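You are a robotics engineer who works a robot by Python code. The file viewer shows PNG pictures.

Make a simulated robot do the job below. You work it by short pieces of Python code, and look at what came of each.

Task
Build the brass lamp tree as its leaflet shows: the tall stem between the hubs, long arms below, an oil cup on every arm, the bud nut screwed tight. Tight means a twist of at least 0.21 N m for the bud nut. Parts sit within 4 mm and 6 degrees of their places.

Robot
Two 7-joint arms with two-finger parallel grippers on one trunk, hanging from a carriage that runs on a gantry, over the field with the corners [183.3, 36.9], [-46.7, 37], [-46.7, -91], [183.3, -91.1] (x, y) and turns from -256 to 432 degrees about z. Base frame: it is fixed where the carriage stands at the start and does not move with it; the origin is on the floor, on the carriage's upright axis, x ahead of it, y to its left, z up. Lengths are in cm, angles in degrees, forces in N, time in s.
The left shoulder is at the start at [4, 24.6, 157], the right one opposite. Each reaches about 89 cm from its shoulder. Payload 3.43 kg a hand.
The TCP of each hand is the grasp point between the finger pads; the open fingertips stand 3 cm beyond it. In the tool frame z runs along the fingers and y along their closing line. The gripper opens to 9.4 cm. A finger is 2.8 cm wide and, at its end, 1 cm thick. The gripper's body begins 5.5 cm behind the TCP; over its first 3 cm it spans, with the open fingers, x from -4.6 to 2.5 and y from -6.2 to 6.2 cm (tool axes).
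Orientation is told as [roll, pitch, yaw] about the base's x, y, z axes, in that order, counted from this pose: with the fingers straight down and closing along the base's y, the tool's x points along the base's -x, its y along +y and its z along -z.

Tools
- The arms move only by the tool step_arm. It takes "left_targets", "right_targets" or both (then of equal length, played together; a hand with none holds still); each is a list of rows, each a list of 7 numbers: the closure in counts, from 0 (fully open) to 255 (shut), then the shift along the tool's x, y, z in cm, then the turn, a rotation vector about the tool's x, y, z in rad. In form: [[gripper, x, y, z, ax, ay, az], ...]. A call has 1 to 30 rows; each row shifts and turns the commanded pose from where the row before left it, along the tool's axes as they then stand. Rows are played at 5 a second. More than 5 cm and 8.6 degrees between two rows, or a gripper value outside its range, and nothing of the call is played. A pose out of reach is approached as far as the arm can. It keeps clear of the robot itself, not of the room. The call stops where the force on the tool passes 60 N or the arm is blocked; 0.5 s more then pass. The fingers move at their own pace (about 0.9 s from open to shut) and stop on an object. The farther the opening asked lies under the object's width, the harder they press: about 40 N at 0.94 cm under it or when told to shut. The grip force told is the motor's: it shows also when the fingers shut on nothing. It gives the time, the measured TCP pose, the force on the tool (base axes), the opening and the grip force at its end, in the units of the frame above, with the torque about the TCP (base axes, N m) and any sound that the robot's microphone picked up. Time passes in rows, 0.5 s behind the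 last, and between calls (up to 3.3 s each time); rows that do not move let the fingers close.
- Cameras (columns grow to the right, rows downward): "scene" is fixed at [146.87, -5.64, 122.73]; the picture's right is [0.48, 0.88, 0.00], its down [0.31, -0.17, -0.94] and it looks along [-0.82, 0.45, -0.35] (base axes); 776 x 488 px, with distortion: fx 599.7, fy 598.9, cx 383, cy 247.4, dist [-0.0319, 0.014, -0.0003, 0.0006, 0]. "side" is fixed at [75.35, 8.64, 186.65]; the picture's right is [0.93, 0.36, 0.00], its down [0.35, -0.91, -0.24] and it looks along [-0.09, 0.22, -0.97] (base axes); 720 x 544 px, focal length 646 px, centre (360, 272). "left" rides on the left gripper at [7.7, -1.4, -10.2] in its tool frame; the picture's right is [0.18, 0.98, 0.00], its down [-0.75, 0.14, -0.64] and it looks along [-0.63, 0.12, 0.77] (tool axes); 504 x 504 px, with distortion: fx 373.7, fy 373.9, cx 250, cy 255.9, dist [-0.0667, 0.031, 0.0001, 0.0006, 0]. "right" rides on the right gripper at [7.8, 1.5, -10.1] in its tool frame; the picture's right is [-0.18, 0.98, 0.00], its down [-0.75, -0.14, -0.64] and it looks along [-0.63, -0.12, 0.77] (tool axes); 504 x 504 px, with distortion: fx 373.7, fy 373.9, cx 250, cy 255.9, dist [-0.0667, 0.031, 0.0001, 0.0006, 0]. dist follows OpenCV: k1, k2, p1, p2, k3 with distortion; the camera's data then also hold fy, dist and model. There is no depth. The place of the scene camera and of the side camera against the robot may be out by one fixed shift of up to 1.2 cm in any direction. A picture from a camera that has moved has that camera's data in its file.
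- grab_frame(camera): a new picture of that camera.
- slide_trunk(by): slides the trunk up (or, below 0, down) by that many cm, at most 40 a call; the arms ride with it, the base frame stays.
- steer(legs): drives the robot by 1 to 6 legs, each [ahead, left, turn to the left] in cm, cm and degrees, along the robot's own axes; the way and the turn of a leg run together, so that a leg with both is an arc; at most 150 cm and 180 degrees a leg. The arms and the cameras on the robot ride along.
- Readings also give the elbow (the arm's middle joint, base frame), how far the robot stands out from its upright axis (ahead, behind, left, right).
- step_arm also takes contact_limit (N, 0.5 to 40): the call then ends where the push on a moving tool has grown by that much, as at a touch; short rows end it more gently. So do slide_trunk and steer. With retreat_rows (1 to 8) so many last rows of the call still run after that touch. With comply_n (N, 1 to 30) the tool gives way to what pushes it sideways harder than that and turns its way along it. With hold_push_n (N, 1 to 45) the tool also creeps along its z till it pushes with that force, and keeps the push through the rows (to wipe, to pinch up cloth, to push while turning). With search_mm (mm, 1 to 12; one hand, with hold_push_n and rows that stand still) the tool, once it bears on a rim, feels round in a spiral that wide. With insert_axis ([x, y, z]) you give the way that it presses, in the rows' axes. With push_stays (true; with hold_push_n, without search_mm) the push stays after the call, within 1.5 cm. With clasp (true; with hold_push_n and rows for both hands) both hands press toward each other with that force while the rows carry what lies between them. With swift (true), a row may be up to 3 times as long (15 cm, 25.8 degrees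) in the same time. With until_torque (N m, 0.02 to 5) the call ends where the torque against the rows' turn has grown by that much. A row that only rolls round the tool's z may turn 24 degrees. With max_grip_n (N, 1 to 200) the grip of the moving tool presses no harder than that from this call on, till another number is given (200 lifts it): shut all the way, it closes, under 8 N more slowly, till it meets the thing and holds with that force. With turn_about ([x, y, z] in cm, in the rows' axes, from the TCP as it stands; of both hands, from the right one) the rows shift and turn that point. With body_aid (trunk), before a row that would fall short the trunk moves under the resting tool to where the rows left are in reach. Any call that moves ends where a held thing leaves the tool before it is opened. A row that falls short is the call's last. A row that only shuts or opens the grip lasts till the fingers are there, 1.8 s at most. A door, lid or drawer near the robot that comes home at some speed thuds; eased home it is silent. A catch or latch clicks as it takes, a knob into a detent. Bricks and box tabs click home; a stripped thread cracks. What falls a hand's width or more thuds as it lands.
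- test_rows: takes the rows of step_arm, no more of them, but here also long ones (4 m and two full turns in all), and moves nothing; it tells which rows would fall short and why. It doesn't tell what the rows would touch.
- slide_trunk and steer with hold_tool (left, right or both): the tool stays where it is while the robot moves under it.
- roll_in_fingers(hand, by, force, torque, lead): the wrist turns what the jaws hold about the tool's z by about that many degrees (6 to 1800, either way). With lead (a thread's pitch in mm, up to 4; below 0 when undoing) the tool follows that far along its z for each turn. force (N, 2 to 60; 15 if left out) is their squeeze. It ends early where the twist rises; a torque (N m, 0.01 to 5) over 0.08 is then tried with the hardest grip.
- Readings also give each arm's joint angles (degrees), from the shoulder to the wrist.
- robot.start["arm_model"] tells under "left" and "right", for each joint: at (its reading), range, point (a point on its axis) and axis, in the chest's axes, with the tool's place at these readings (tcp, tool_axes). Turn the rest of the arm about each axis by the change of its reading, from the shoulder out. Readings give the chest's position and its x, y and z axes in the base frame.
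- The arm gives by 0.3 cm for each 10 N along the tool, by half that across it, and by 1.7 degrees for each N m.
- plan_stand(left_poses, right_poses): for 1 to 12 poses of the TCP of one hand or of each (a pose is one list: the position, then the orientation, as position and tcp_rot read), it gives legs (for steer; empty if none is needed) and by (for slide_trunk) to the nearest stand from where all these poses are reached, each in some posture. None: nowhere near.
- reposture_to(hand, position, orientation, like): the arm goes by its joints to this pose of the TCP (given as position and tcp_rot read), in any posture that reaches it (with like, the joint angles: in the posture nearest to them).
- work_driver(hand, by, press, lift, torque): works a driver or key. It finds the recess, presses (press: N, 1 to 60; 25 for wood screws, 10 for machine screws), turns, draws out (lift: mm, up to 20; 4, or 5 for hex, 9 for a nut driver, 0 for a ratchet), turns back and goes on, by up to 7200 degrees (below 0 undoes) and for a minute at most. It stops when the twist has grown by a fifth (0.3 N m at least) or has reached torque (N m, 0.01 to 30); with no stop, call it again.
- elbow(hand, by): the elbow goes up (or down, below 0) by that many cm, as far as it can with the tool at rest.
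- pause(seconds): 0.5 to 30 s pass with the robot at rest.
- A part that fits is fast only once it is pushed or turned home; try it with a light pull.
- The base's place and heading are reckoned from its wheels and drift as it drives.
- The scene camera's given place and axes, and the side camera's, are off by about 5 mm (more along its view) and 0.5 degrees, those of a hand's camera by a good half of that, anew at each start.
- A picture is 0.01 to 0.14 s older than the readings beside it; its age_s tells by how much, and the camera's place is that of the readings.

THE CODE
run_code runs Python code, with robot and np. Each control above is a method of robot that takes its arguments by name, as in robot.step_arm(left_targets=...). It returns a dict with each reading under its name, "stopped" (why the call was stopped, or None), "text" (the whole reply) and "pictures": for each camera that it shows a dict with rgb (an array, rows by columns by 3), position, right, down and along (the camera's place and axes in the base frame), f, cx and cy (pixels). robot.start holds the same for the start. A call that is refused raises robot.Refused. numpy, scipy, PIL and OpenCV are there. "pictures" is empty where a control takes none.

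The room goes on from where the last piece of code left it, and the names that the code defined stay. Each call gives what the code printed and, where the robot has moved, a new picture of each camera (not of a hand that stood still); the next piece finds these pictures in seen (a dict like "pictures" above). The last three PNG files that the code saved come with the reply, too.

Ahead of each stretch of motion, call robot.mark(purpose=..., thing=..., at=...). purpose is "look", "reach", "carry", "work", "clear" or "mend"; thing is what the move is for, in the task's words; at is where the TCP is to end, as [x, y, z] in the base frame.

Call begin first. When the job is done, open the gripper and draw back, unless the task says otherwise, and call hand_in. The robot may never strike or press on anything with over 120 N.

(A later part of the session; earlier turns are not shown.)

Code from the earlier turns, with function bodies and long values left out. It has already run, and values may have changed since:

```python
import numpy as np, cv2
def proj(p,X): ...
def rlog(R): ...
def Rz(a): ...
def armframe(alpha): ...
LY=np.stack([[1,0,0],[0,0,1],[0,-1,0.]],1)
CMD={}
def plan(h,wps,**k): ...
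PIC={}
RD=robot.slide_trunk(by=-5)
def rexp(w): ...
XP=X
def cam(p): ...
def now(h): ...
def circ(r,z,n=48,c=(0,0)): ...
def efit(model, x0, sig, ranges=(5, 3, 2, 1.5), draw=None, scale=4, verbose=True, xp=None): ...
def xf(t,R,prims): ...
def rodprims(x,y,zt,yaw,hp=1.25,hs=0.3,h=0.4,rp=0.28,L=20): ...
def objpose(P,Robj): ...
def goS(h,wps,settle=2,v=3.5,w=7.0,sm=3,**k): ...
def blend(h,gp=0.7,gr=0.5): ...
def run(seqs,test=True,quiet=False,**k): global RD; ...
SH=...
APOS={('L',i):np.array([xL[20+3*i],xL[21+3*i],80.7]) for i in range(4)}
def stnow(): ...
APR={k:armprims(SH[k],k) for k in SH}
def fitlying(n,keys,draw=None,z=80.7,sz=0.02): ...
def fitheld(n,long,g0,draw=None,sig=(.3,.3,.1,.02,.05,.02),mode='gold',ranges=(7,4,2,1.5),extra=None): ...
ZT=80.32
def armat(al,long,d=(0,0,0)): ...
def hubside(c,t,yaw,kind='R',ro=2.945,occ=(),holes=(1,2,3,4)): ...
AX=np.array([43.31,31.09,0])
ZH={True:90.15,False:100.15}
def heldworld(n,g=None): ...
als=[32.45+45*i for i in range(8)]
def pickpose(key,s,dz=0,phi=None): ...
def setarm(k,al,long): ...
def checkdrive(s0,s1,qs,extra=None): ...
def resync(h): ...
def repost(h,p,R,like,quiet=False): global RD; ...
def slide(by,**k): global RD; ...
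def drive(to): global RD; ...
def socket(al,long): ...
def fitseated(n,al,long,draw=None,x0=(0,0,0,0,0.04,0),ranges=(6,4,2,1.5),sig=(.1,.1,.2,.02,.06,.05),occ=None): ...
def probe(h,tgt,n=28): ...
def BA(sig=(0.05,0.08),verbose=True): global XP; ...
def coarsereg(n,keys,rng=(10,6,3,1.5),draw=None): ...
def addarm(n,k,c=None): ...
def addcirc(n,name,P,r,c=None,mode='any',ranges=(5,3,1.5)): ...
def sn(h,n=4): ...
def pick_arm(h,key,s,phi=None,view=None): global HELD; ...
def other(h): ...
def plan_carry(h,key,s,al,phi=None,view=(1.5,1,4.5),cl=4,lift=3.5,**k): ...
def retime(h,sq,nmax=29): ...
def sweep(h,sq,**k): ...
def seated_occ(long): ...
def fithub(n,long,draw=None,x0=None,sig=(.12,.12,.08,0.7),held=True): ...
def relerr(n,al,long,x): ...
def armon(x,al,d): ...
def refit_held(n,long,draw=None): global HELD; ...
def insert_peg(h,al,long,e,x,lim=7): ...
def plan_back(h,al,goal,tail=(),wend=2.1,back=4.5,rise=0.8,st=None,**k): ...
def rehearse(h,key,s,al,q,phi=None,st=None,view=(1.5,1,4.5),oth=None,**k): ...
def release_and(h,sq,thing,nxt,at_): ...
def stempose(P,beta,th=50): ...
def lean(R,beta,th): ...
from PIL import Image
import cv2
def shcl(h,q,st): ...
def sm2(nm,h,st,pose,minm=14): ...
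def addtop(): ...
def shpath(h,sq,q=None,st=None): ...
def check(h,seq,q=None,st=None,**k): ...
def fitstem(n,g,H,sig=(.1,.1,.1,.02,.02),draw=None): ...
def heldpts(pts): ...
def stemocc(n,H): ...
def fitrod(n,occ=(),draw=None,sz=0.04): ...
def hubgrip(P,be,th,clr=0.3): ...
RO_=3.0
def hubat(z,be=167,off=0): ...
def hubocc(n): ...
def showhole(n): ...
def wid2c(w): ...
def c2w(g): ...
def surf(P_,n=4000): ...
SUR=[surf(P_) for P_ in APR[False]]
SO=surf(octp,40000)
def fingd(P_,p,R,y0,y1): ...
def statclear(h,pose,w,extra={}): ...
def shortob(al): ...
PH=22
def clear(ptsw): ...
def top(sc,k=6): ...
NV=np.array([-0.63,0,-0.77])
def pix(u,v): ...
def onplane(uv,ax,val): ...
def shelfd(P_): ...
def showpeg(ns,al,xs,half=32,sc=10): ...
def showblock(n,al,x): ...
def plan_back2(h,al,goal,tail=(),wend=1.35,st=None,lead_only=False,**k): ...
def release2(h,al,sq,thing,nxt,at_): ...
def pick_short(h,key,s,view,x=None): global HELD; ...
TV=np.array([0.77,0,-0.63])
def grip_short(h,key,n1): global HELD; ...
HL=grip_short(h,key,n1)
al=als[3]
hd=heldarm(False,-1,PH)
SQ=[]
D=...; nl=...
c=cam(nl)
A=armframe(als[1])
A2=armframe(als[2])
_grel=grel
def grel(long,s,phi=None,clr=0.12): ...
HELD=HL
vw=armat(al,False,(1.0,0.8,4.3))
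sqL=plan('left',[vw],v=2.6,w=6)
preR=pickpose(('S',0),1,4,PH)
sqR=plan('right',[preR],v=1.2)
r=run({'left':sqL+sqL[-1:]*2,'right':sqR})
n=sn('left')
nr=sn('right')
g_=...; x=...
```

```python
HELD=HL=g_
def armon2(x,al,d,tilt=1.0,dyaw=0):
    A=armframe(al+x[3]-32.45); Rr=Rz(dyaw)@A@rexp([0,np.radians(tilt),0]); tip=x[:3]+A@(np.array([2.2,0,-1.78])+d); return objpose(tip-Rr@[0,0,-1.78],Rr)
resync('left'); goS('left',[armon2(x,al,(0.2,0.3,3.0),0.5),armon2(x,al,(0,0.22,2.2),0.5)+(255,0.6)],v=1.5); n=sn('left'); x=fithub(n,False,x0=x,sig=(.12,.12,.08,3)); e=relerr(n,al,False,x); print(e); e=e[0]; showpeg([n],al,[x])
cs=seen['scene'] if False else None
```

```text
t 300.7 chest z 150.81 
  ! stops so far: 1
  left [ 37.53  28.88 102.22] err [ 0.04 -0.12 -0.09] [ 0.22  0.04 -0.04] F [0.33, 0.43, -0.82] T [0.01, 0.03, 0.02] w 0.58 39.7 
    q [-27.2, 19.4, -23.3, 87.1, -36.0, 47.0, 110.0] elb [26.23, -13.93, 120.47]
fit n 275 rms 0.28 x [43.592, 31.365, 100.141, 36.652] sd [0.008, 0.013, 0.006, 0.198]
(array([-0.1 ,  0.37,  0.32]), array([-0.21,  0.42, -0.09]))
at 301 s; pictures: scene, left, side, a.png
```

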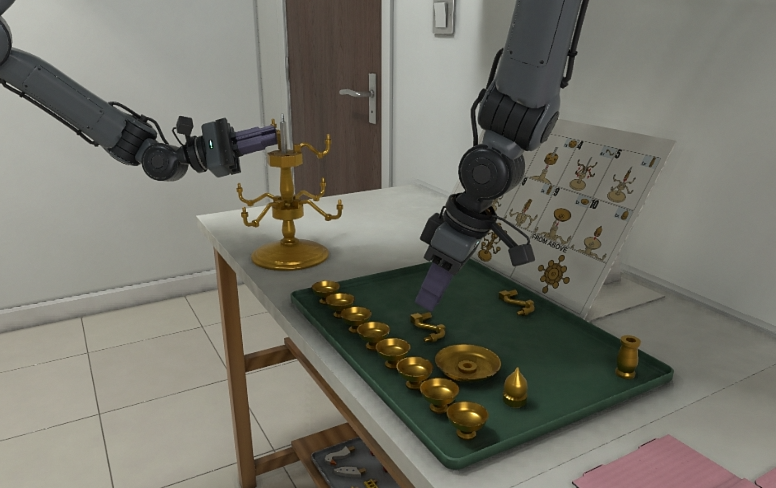

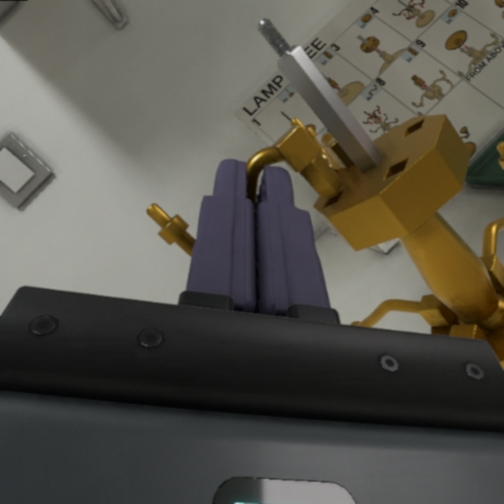

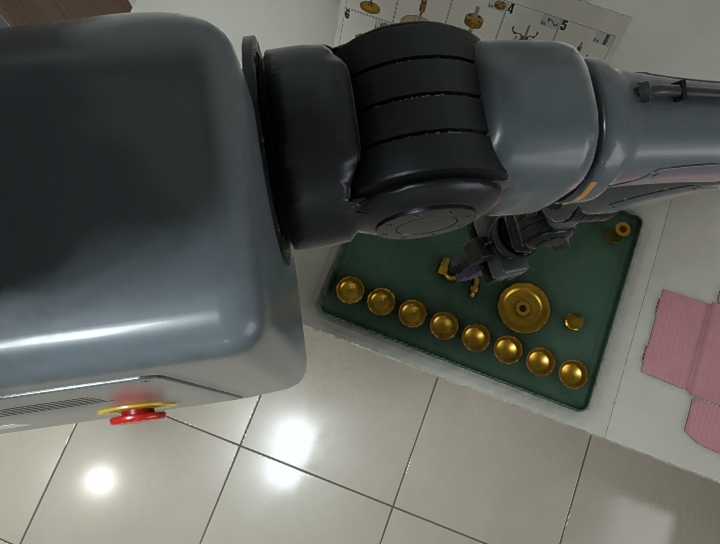

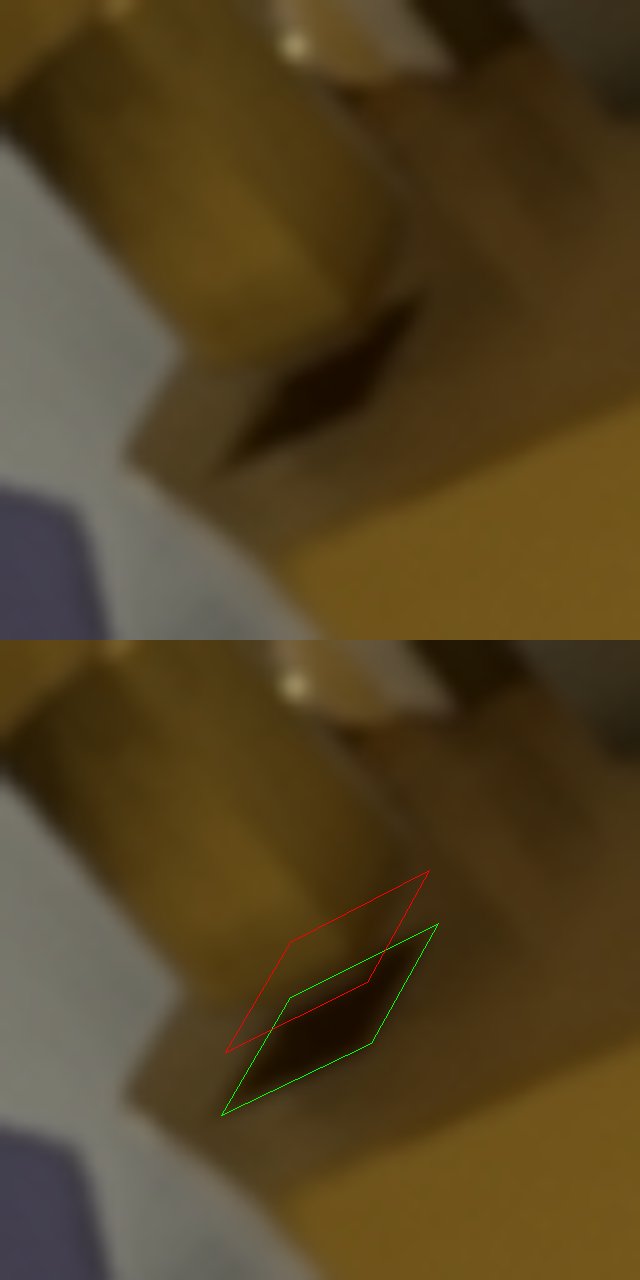

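```python
ns=sn('scene'); cs=cam(ns); t,R=heldworld(n); A=armframe(al+x[3]-32.45); rt=cs['right']
def hubfit_s(cs,x,draw=None):
    return efit(lambda y:[(cs,hubside(cs,x[:3]+y[0]*rt+[0,0,y[1]],x[3],'O',RO_)[0][1],'gold',xf(x[:3],np.eye(3),[np.vstack([circ(1.5,-2),circ(1.5,-5)]),np.vstack([circ(3,0.2),circ(3,5)])]))],[0,0],[.5,.5],ranges=(3,2,1.5),draw=draw)
yh=hubfit_s(cs,x)
uv0=proj(cs,x[:3]+[0,0,2]).round().astype(int)-30; sc=14
im=cv2.resize(PIC[ns]['rgb'][uv0[1]:uv0[1]+60,uv0[0]:uv0[0]+60],None,fx=sc,fy=sc,interpolation=cv2.INTER_CUBIC); im=(255*(im/255.)**0.7).astype(np.uint8); im2=im.copy()
off=yh[0]*rt+[0,0,yh[1]]
for P_,col in [(q,(255,0,0)) for q in xf(t+off,R,APR[False][:2]+APR[False][15:])]+[(q,(0,255,0)) for q in hubside(cs,x[:3]+off,x[3],'O',RO_)[0][1]+rodprims(*(x[:2]+off[:2]),107.05+off[2],32.45,L=7)]:
    uv=((proj(cs,P_)-uv0+0.5)*sc).astype(np.int32); cv2.polylines(im2,[cv2.convexHull(uv)],True,col,1)
Image.fromarray(np.hstack([im,im2])).save('a.png')
```

```text
fit n 25 rms 0.35 x [-0.256, -0.108] sd [0.05, 0.043]
at 301 s; pictures: a.png
```

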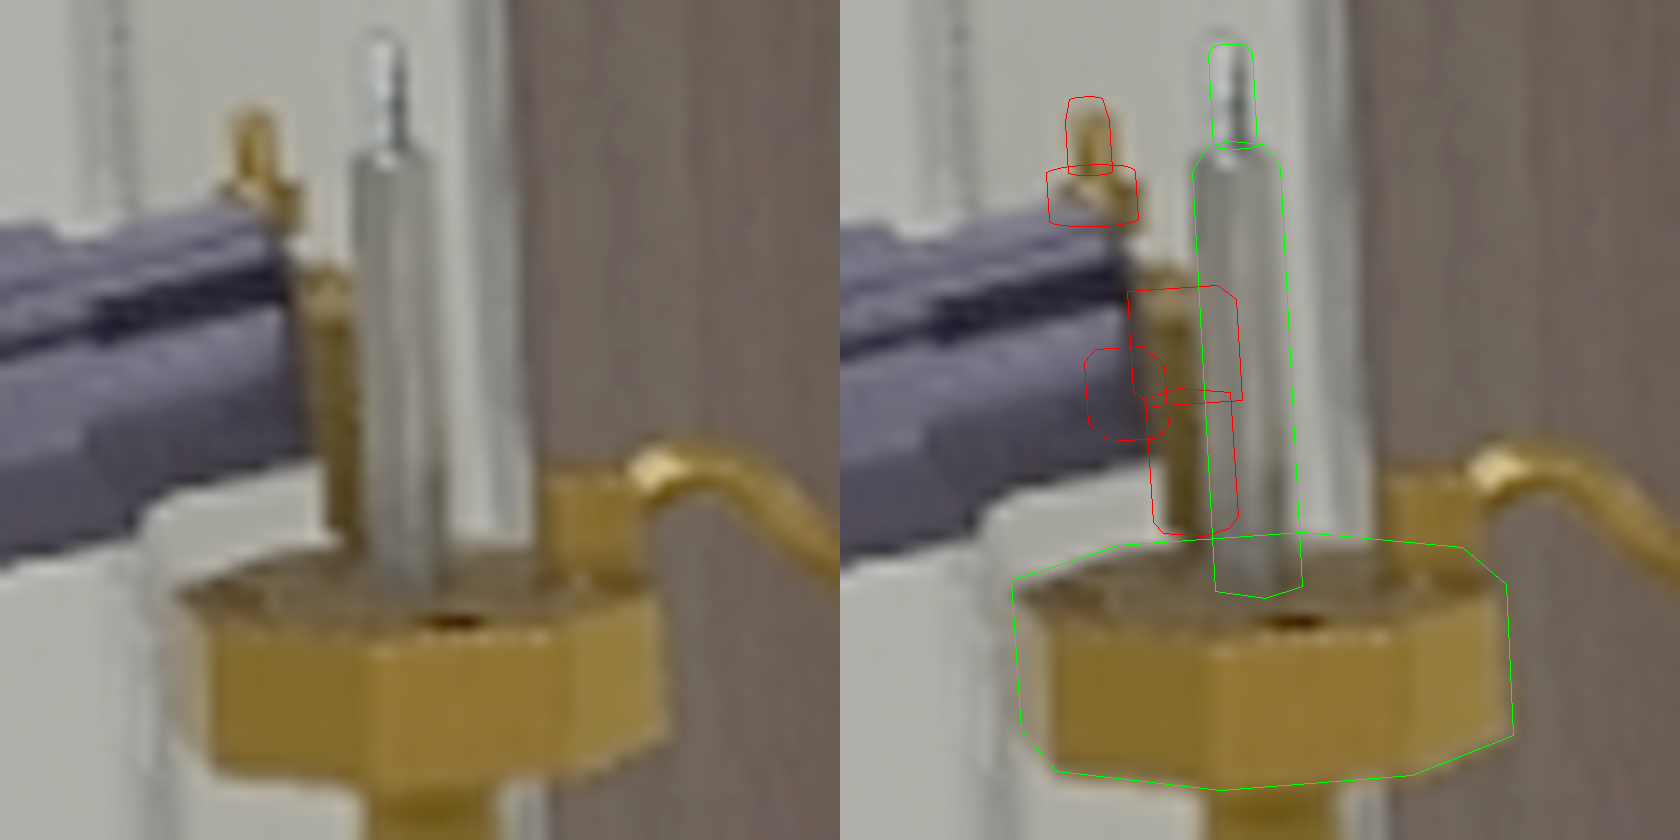

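```python
def insert2(h,al,e,x,bias=(0,0.25),lim=7):
    blend(h,1,0); p,R=CMD[h]; d=armframe(al+x[3]-32.45)@np.array([bias[0]-e[0],bias[1]-e[1],0]); z0=e[2]
    r=goS(h,[(p+d,R,255,0.08),(p+d-[0,0,z0+0.3],R,255,0.14),(p+d-[0,0,z0+1.3],R,255,0.3),(p+d-[0,0,z0+2.05],R,255,0.15)],sm=1,contact_limit=lim,settle=2); n=sn(h)
    x=fithub(n,False,x0=x,sig=(.12,.12,.08,3)); print(relerr(n,al,False,x)); return n,x
n,x=insert2('left',al,e,x); showblock(n,al+x[3]-32.45,x)
```

```text
t 304.3 chest z 150.81 
  ! stops so far: 1
  left [ 37.41  29.13 100.1 ] err [-0.03  0.12  0.25] [ 0.35 -0.33 -0.13] F [-1.78, -1.23, 5.28] T [0.09, -0.15, -0.07] w 0.58 40.2 
    q [-23.8, 18.9, -25.4, 80.8, -36.6, 50.4, 108.4] elb [25.79, -12.3, 120.23]
fit n 239 rms 0.32 x [43.596, 31.271, 100.176, 36.681] sd [0.011, 0.016, 0.005, 0.317]
(array([ 0.05,  0.04, -1.8 ]), array([-0.5 ,  0.74, -0.23]))
at 304 s; pictures: scene, left, side, a.png
```

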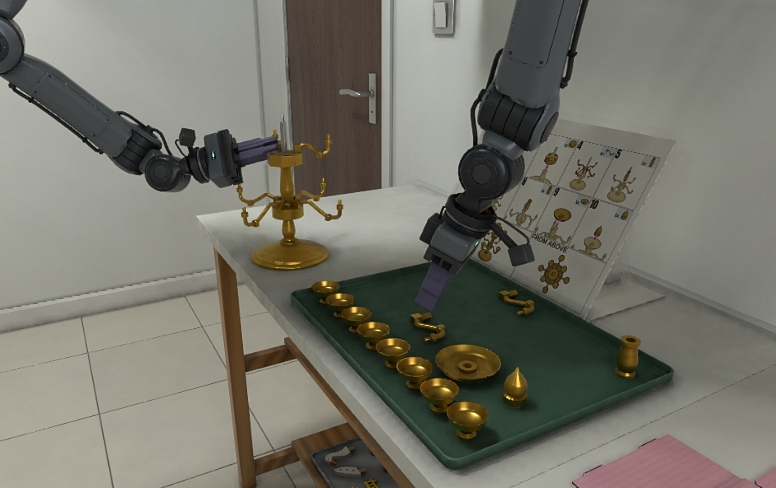

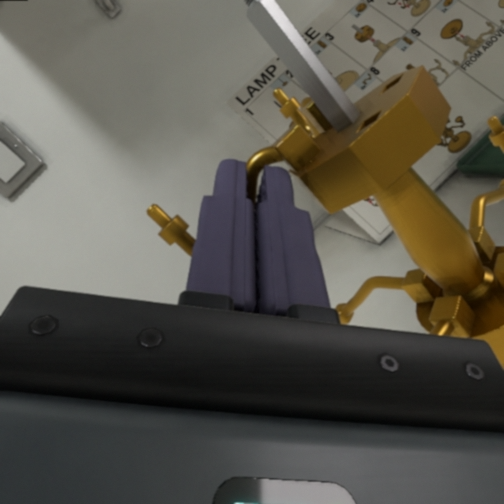

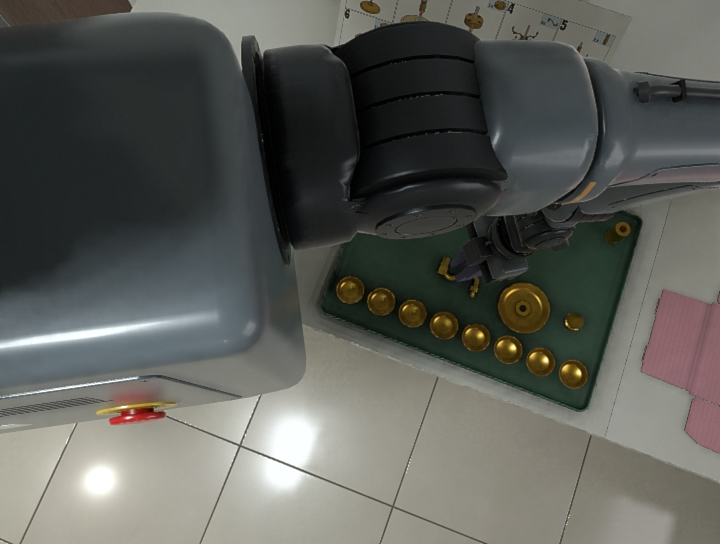

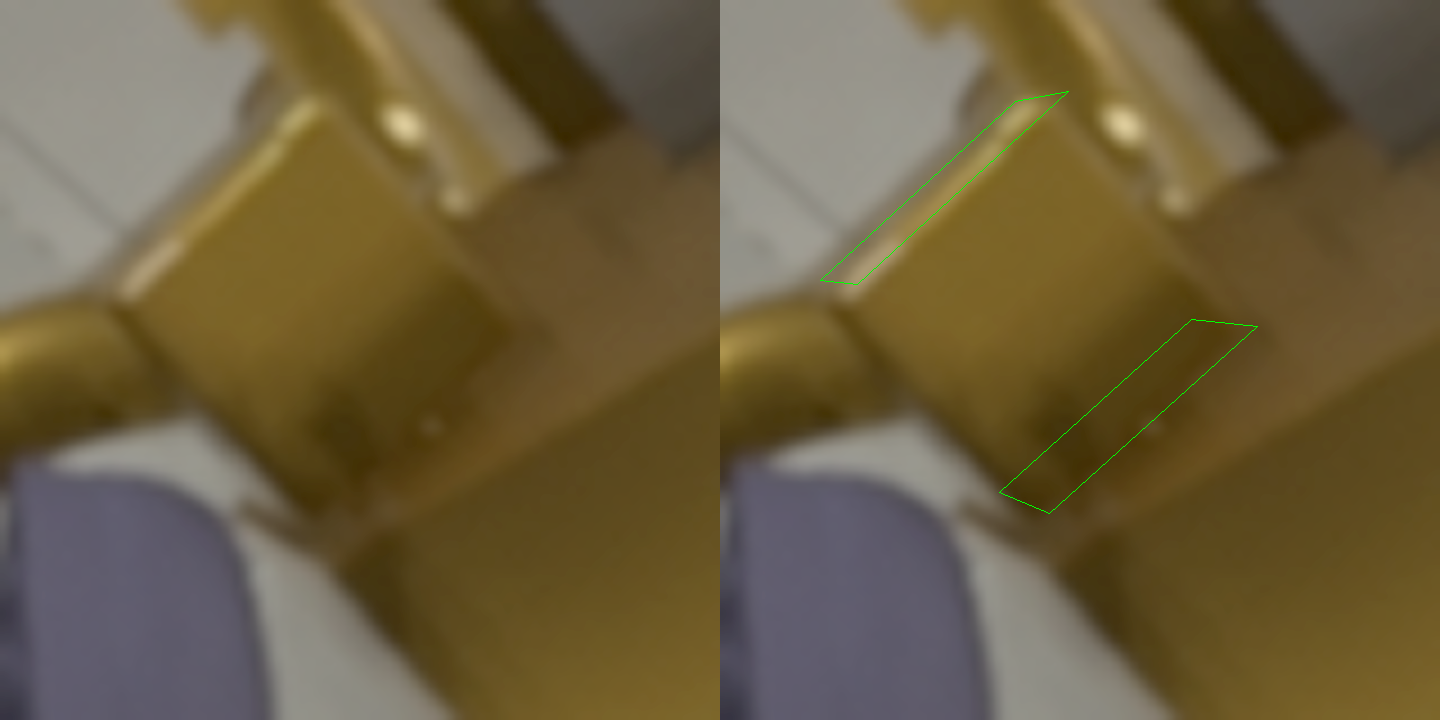

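```python
h='left'; p,R=CMD[h]; piv=np.array([43.5,31.15,100.]); Q=Rz(-4.3); p2=piv+Q@(p-piv)+[0,0,0.17]
r=goS(h,[(p+[0,0,0.17],R,255,0.17),(p2,Q@R,255,0.16)],sm=1,w=2,settle=2,contact_limit=8); n=sn(h)
x=fithub(n,False,x0=x-[0,0,0,4],sig=(.12,.12,.08,3)); print(relerr(n,al,False,x)); showblock(n,al+x[3]-32.45,x)
```

```text
t 305.9 chest z 150.81 
  ! stops so far: 1
  left [ 37.24  29.52 100.13] err [-0.04 -0.04 -0.07] [0.13 0.04 0.24] F [-1.26, -0.63, 2.92] T [0.05, -0.08, 0.01] w 0.58 40.1 
    q [-20.9, 20.6, -27.1, 79.9, -38.9, 50.2, 109.0] elb [24.32, -11.25, 119.61]
fit n 243 rms 0.30 x [43.587, 31.279, 100.172, 32.966] sd [0.013, 0.016, 0.005, 0.291]
(array([ 0.07,  0.09, -1.78]), array([-0.42,  0.53, -0.51]))
at 306 s; pictures: scene, left, side, a.png
```

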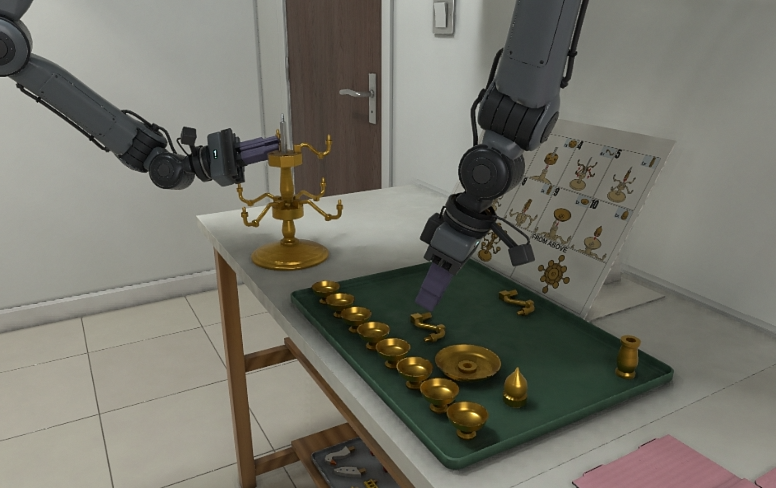

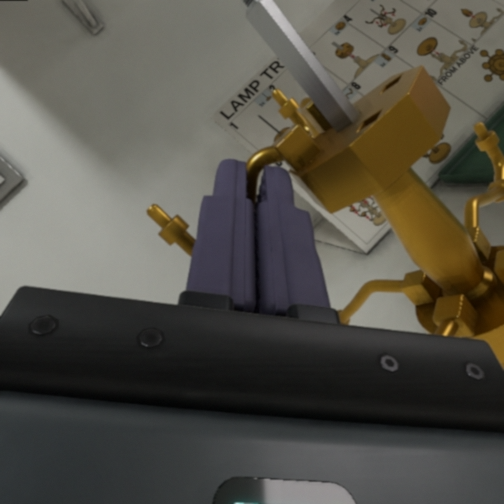

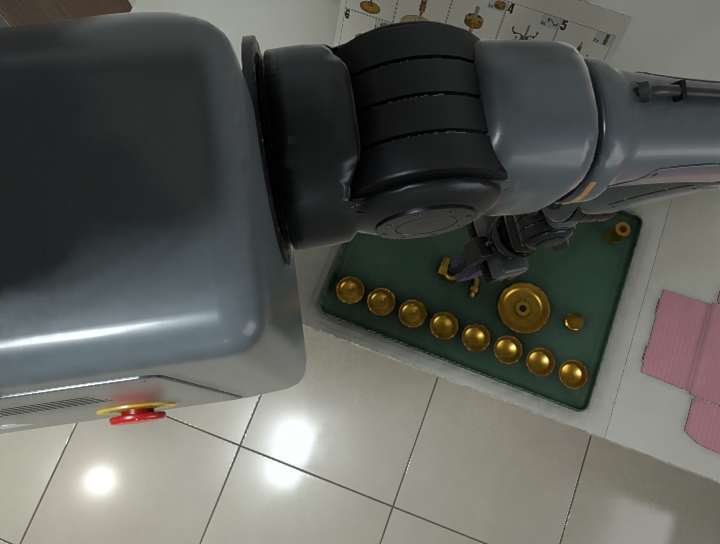

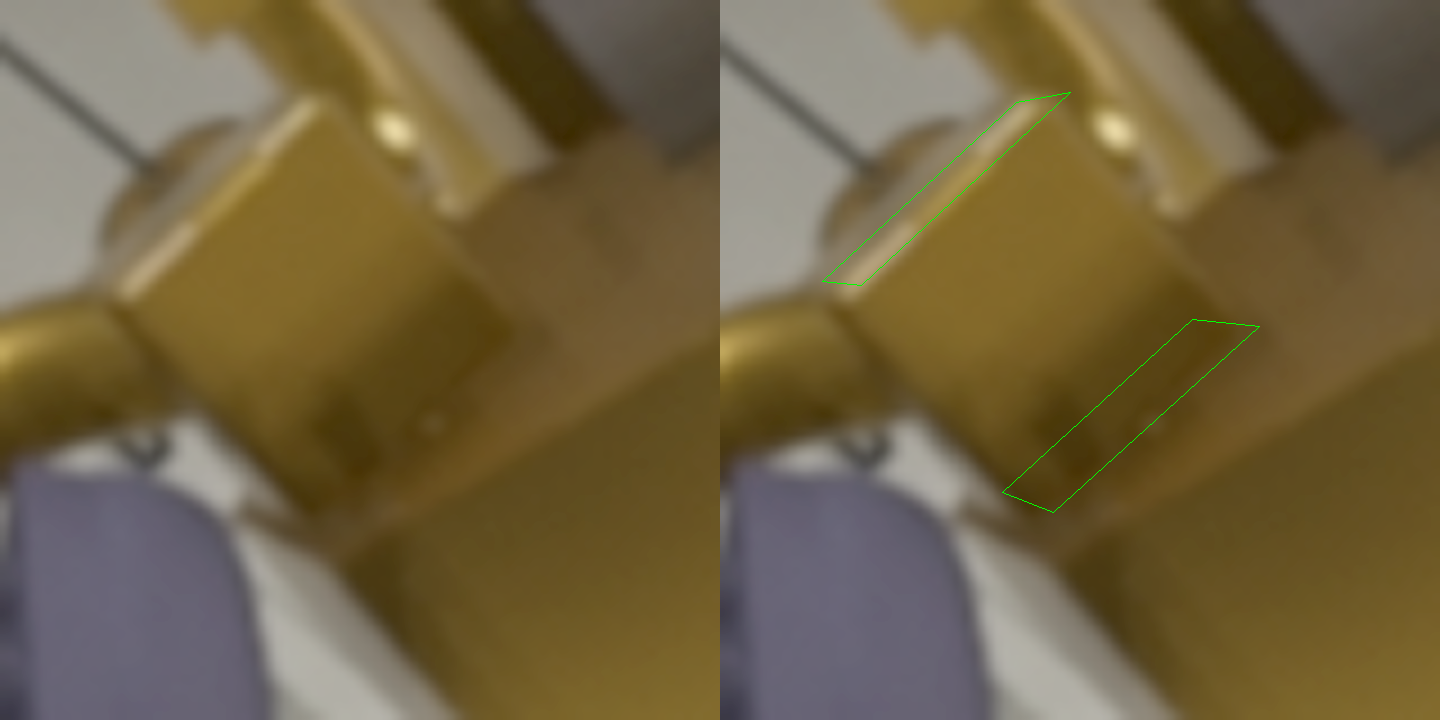

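```python
h='left'; p,R=CMD[h]; A=armframe(al); setarm(('S',2),al,False)
robot.mark(purpose='clear',thing='short arm',at=(p+14*A[:,1]+[0,0,4]).tolist())
p1=p+[0,0,0.1]+0.03*A[:,0]; p2=p1-0.06*(A@NV)
r=run({h:[(p1,R,wid2c(0.98)),(p1,R,wid2c(0.98)),(p2,R,wid2c(0.98))]}); n=sn(h)
x=fithub(n,False,x0=x,sig=(.12,.12,.08,3)); showblock(n,al+x[3]-32.45,x)
g_=fitheld(n,False,HELD,None,sig=(.2,.2,.002,.004,.04,.004),ranges=(4,2,1.5)); pt,Rt_=-g_[1].T@g_[0],g_[1].T; w=RD[h+'_grip_width']
print('gaps: tube',fingd(SUR[6],pt,Rt_,w/2,5),fingd(SUR[6],pt,Rt_,5,w/2),'hub',fingd(SO,pt,Rt_,w/2,w/2),np.degrees(rlog(HELD[1].T@g_[1])))
```

```text
t 306.6 chest z 150.81 
  ! stops so far: 1
  left [ 37.24  29.51 100.17] err [ 0.06 -0.04 -0.12] [-0.36  0.19  0.16] F [-0.4, 0.3, -0.5] T [-0.03, 0.0, 0.0] w 0.94 0.1 
    q [-21.3, 20.6, -26.7, 80.5, -38.8, 49.5, 109.3] elb [24.39, -11.28, 119.97]
fit n 232 rms 0.28 x [43.598, 31.324, 100.164, 32.279] sd [0.013, 0.016, 0.006, 0.309]
fit n 186 rms 0.42 x [-0.137, -0.042, 0.0, 0.002, 0.028, 0.0] sd [0.007, 0.006, 0.002, 0.004, 0.002, 0.004]
gaps: tube 0.07912610380641 0.13501836476050327 hub 0.12885489641647352 [0.1  1.58 0.02]
at 307 s; pictures: scene, left, side, a.png
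```

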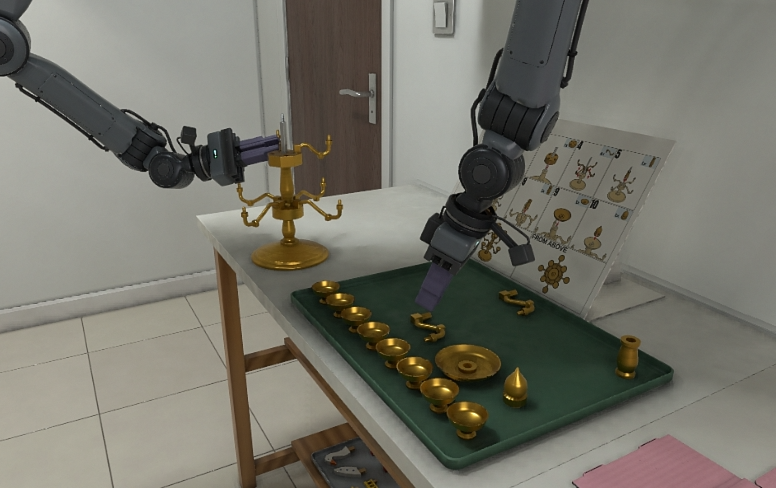

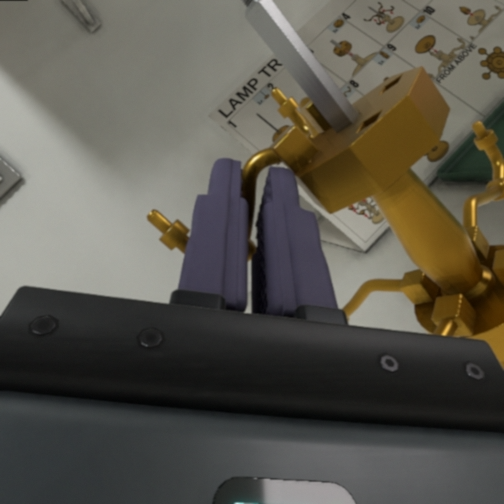

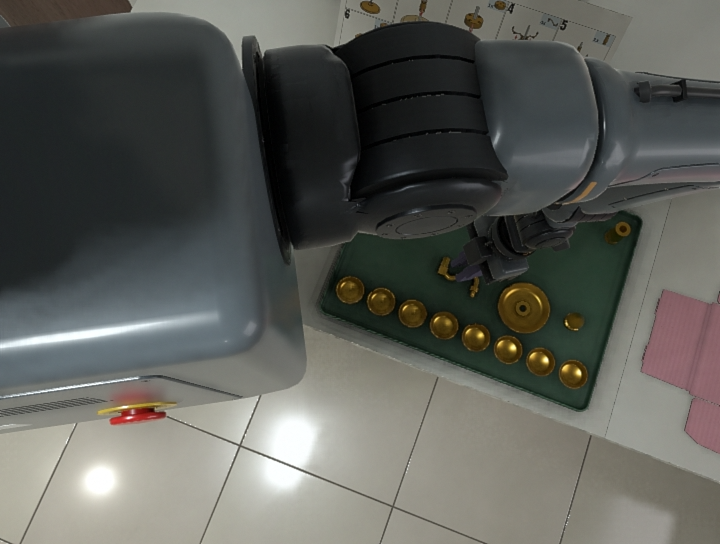

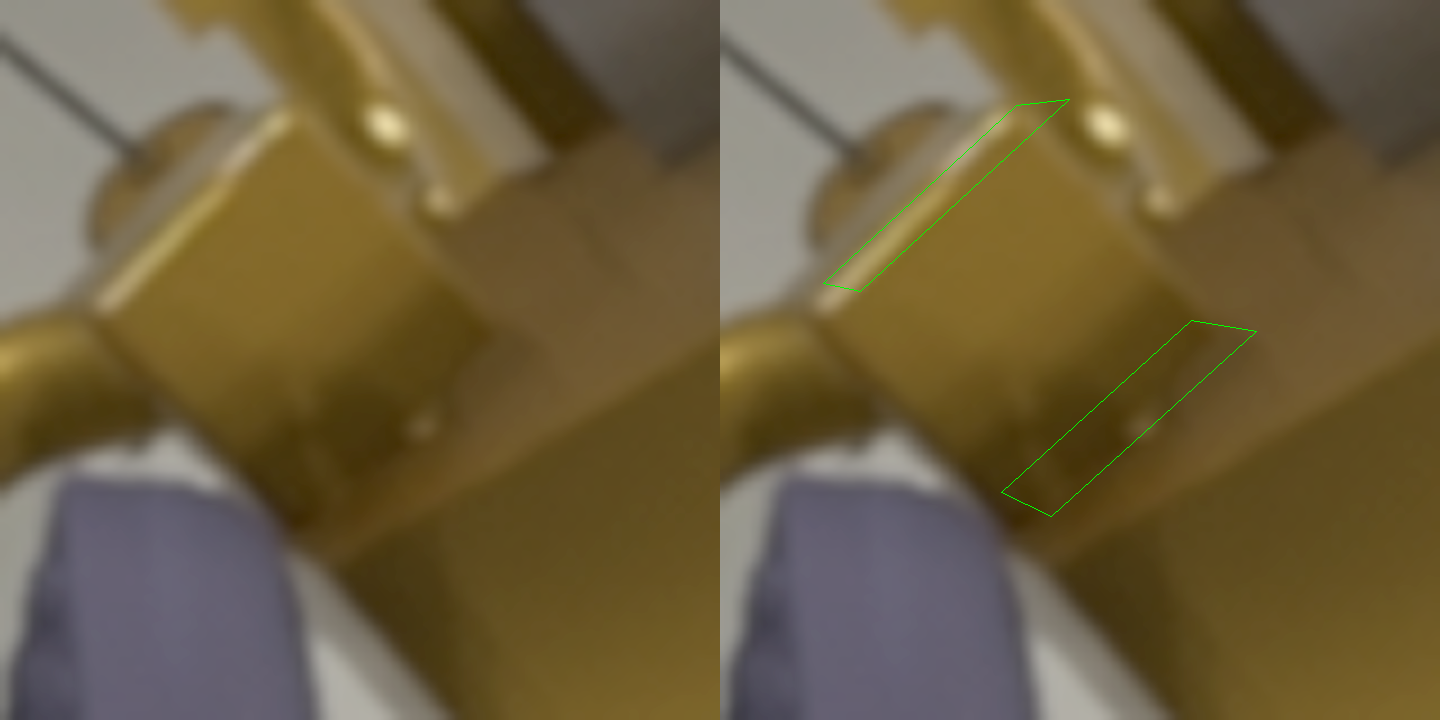

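```python
h='left'; p,R=CMD[h]; v=A[:,1]; tv=A@TV
sq=plan(h,[(p+1.7*v+0.3*tv,R,None,0.8),(p+5*v+0.8*A[:,0]+[0,0,1.4],R,None,2.2),(p+13*v+2.5*A[:,0]+[0,0,4.5],R,None,3.2)]); check(h,sq,skip=('A167',))
r=run({h:sq+sq[-1:]*2}); nl=sn('left')
x=fithub(nl,False,'a.png',x0=x,sig=(.2,.2,.1,3),held=False)
nr=sn('right'); xS=fitlying(nr,[('S',0)],'b.png',z=ZT+0.61,sz=0.03)
```

```text
rows 9 min margin 26 (j1 row 8) max err 0.00 end q [-40.  33. -16.  95. -40.  58. 110.] elbow [ 21. -21. 127.] max dq 4
   near: fing-hubOL 0.2@1, body-A212 1.1@0, box-A212 1.7@0, fing-rod 2.5@0, fing-stemTL 2.9@0, wrist-A212 3.0@0, fing-A212 3.2@1, fing-A77 3.7@0
   shelf 44.4@0 elbow [ 24. -12. 120.] min j2 21
t 309.0 chest z 150.81 
  ! stops so far: 1
  left [ 32.    17.55 104.81] err [0.04 0.18 0.1 ] [-0.19  0.14  0.08] F [-0.1, -0.03, -0.17] T [0.02, -0.03, -0.01] w 0.94 0.1 
    q [-39.8, 32.9, -15.4, 95.1, -40.9, 56.8, 110.4] elb [21.47, -21.11, 126.45]
fit n 123 rms 0.29 x [43.676, 31.505, 100.07, 32.673] sd [0.043, 0.072, 0.026, 0.77]
fit n 374 rms 0.32 x [79.408, 37.99, 0.002, 80.914] sd [0.009, 0.008, 0.075, 0.013]
at 309 s; pictures: scene, left, side, a.png, b.png
```

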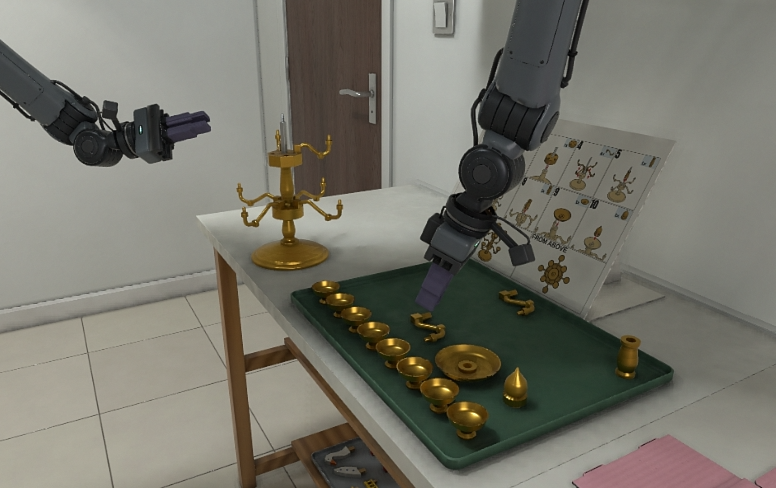

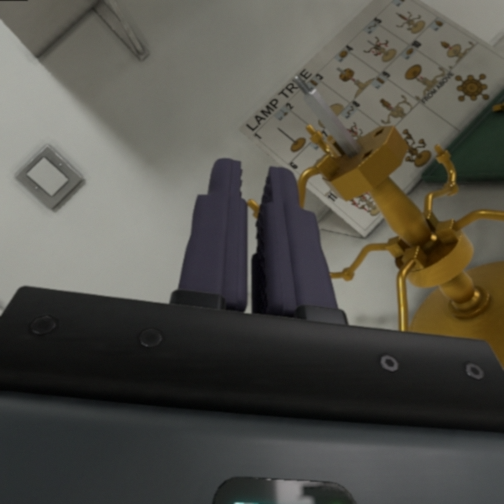

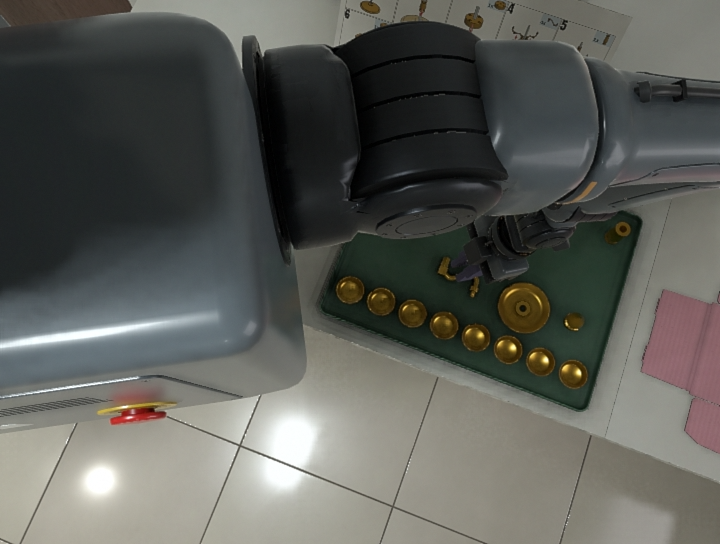

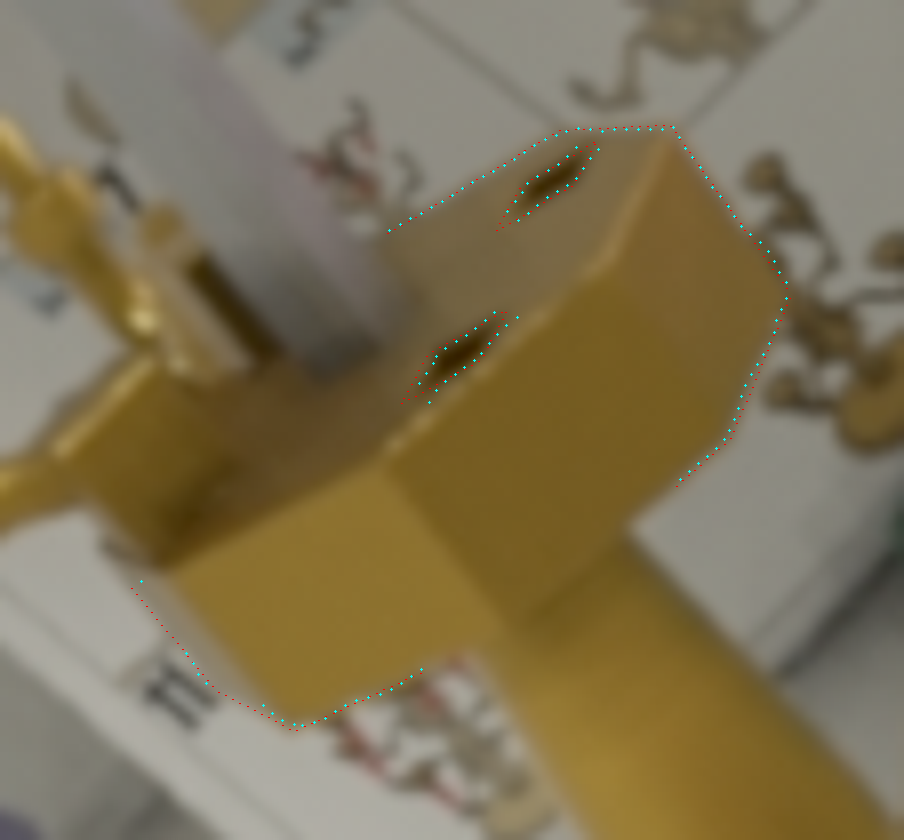

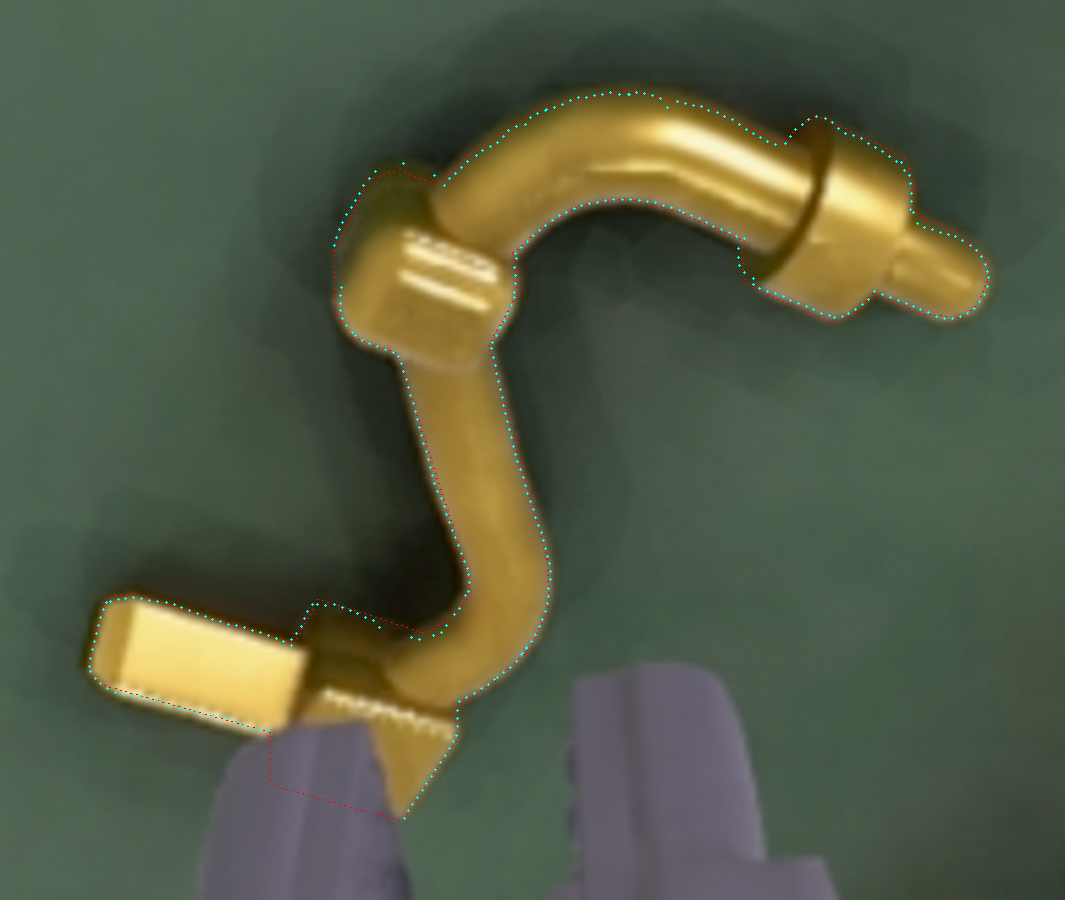

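```python
def pick_short2(h,key,s,x,dz=0.08):
    APOS[key]=np.array([x[0],x[1],ZT+0.61]); resync(h)
    pp,Rp=pickpose(key,s,dz,PH); pp=pp-0.04*(LY@NV)
    robot.mark(purpose='reach',thing='short arm',at=pp.tolist())
    r=goS(h,[(pp+[0,0,1.3],Rp,None,0.6),(pp,Rp,None,0.28)],sm=2,contact_limit=5); n1=sn(h); print('wanted',grel(False,s,PH)[0])
    if r['stopped'] and now(h)[0][2]>pp[2]+0.2: return None
    return grip_short(h,key,n1)
key=('S',0); HR=pick_short2('right',key,1,xS)
```

```text
t 311.6 chest z 150.81 
  ! stops so far: 1
  right [82.83 37.99 83.98] err [-0.13 -0.01  0.15] [-0.   -0.1  -0.06] F [0.1, 0.2, 0.09] T [0.02, 0.0, 0.03] w 1.27 0.1 
    q [2.1, 69.5, -79.3, 88.3, -15.7, 2.9, -7.2] elb [98.39, 41.35, 135.9]
wanted [ 3.53  2.82 -0.04]
fit n 290 rms 0.41 x [-0.113, -0.035, -0.0, 0.003] sd [0.004, 0.004, 0.002, 0.002]
tool in arm frame [ 3.54  3.05 -0.03]
t 312.4 chest z 150.81 
  ! stops so far: 1
  right [82.81 37.99 84.  ] err [-0.06 -0.    0.06] [-0.03  0.01 -0.03] F [-0.18, 0.09, 0.24] T [0.01, 0.02, 0.0] w 0.58 39.9 
    q [2.1, 69.5, -79.3, 88.3, -15.7, 3.0, -7.2] elb [98.39, 41.35, 135.9]
fit n 245 rms 0.39 x [-0.007, -0.036, 0.0, -0.006] sd [0.004, 0.004, 0.002, 0.002]
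[-1.4  -2.06  3.85] [0. 0. 0.]
[-1.5  -2.09  3.9 ] [-0.    0.14 -0.  ]
[-1.52 -2.08  3.91] [-0.   -0.21 -0.  ]
at 312 s; pictures: scene, right, side, a.png
```

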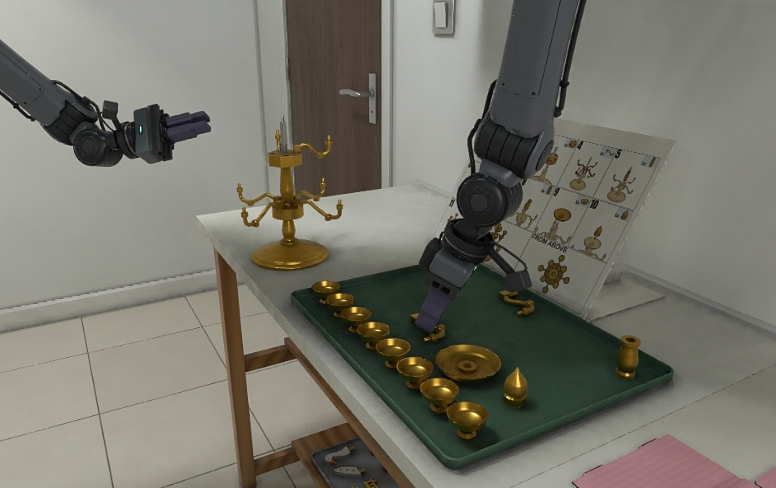

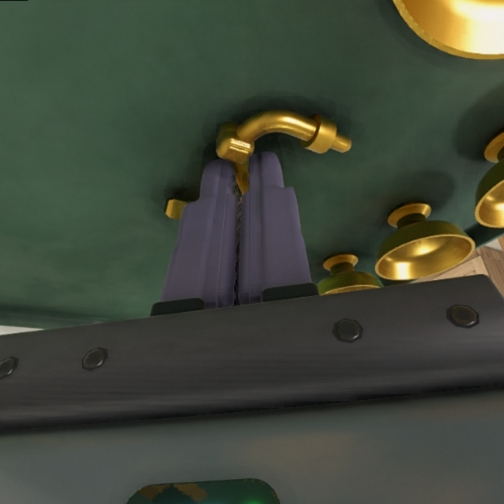

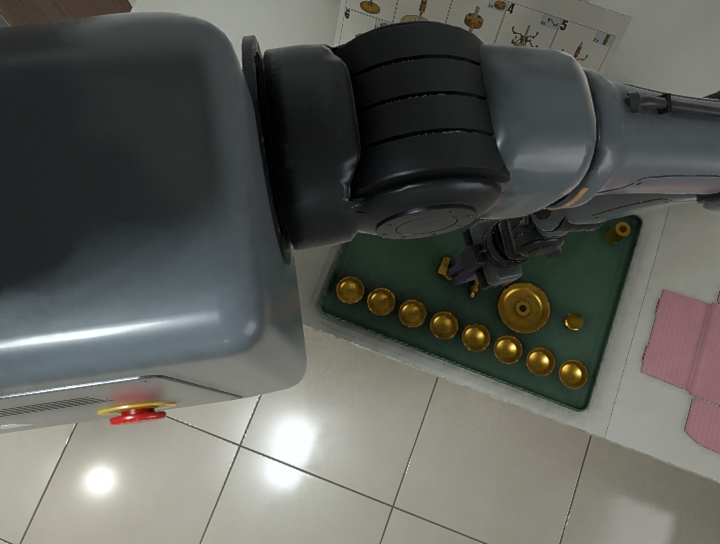

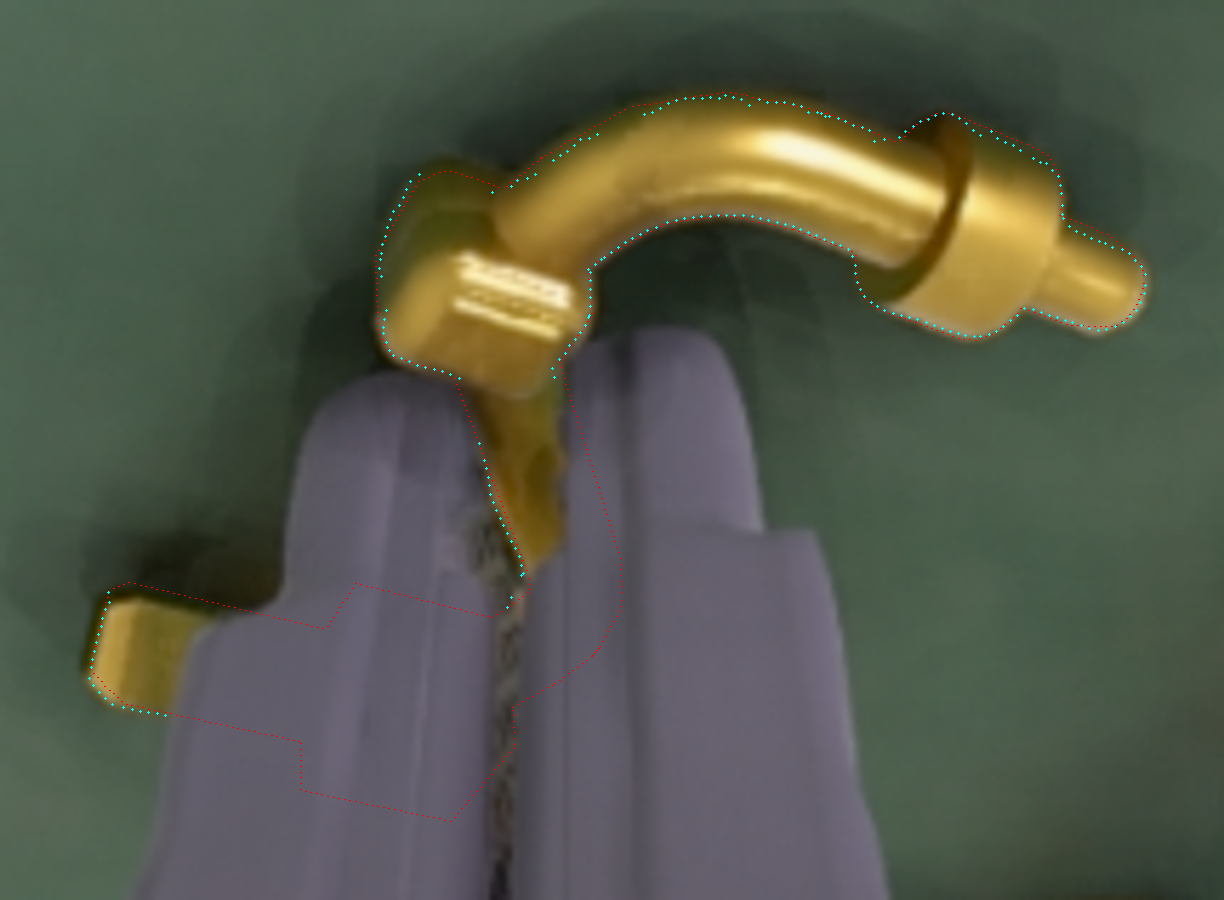

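```python
n=sn('right'); g_=fitheld(n,False,HR,None,sig=(.3,.3,.3,.004,.05,.004),ranges=(3,2,1.5)); print(-g_[1].T@g_[0],-HR[1].T@HR[0])
HELD=HR; al=als[5]; AX[:2]=[43.42,31.14]
SQ=[plan_carry('right',key,1,al,PH,view=(1.0,0.8,4.0),qgoal=np.array([-30,14,-55,77,35,56,60]),seed=sd,iters=18,T_=22,sig0=.6) for sd in(0,1)]
```

```text
fit n 245 rms 0.41 x [-0.003, 0.001, -0.015, -0.0, -0.001, -0.006] sd [0.01, 0.004, 0.022, 0.003, 0.002, 0.003]
[ 3.52  3.05 -0.07] [ 3.54  3.06 -0.07]
 plan cost 32.2 clear 1.8 margin 33 [[78, 36, 90], [71, 32, 93], [65, 29, 96], [59, 26, 101], [52, 24, 103]]
 rows 25 min margin 33 (j1 row 22) max err 0.00 end q [-33.  20. -57.  89.  35.  52.  59.] elbow [ 88.  15. 122.] max dq 7
   near: held-tray 0.6@0, fing-tray 0.8@0, held-table 0.9@0, fing-table 1.1@0, held-hubOL 1.8@22, held-rod 2.2@22, held-A167 3.6@22, body-A302 3.7@22, held-cup3 3.7@3
   shelf 10.8@3 elbow [100.  42. 139.] min j2 20
 rows 7 min margin 33 (j1 row 0) max err 0.00 end q [-30.  15. -54.  79.  34.  56.  62.] elbow [ 86.  15. 121.] max dq 2
   near: held-hubOL -1.6@6, fing-hubOL 0.2@6, held-stemTL 0.4@6, body-A302 1.0@6, held-rod 1.1@4, held-A167 2.1@4, fing-rod 2.6@4, fing-stemTL 2.9@6, wrist-A302 3.1@6
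   shelf 27.0@0 elbow [ 88.  16. 122.] min j2 15
every row is in reach
 plan cost 32.2 clear 1.8 margin 33 [[78, 36, 90], [72, 33, 93], [65, 30, 96], [60, 27, 101], [53, 25, 103]]
 rows 25 min margin 33 (j1 row 22) max err 0.00 end q [-33.  20. -57.  89.  35.  52.  59.] elbow [ 88.  16. 122.] max dq 7
   near: held-tray 0.6@0, fing-tray 0.8@0, held-table 0.9@0, fing-table 1.1@0, held-hubOL 1.8@22, held-rod 2.2@22, held-A167 3.6@22, body-A302 3.7@22, held-cup3 3.7@3
   shelf 10.8@3 elbow [100.  42. 139.] min j2 20
 rows 7 min margin 33 (j1 row 0) max err 0.00 end q [-30.  15. -54.  79.  34.  56.  62.] elbow [ 86.  15. 121.] max dq 2
   near: held-hubOL -1.6@6, fing-hubOL 0.2@6, held-stemTL 0.4@6, body-A302 1.0@6, held-rod 1.1@4, held-A167 2.1@4, fing-rod 2.6@4, fing-stemTL 2.9@6, wrist-A302 3.1@6
   shelf 27.0@0 elbow [ 88.  16. 122.] min j2 15
every row is in reach
at 312 s; pictures: scene, side
```

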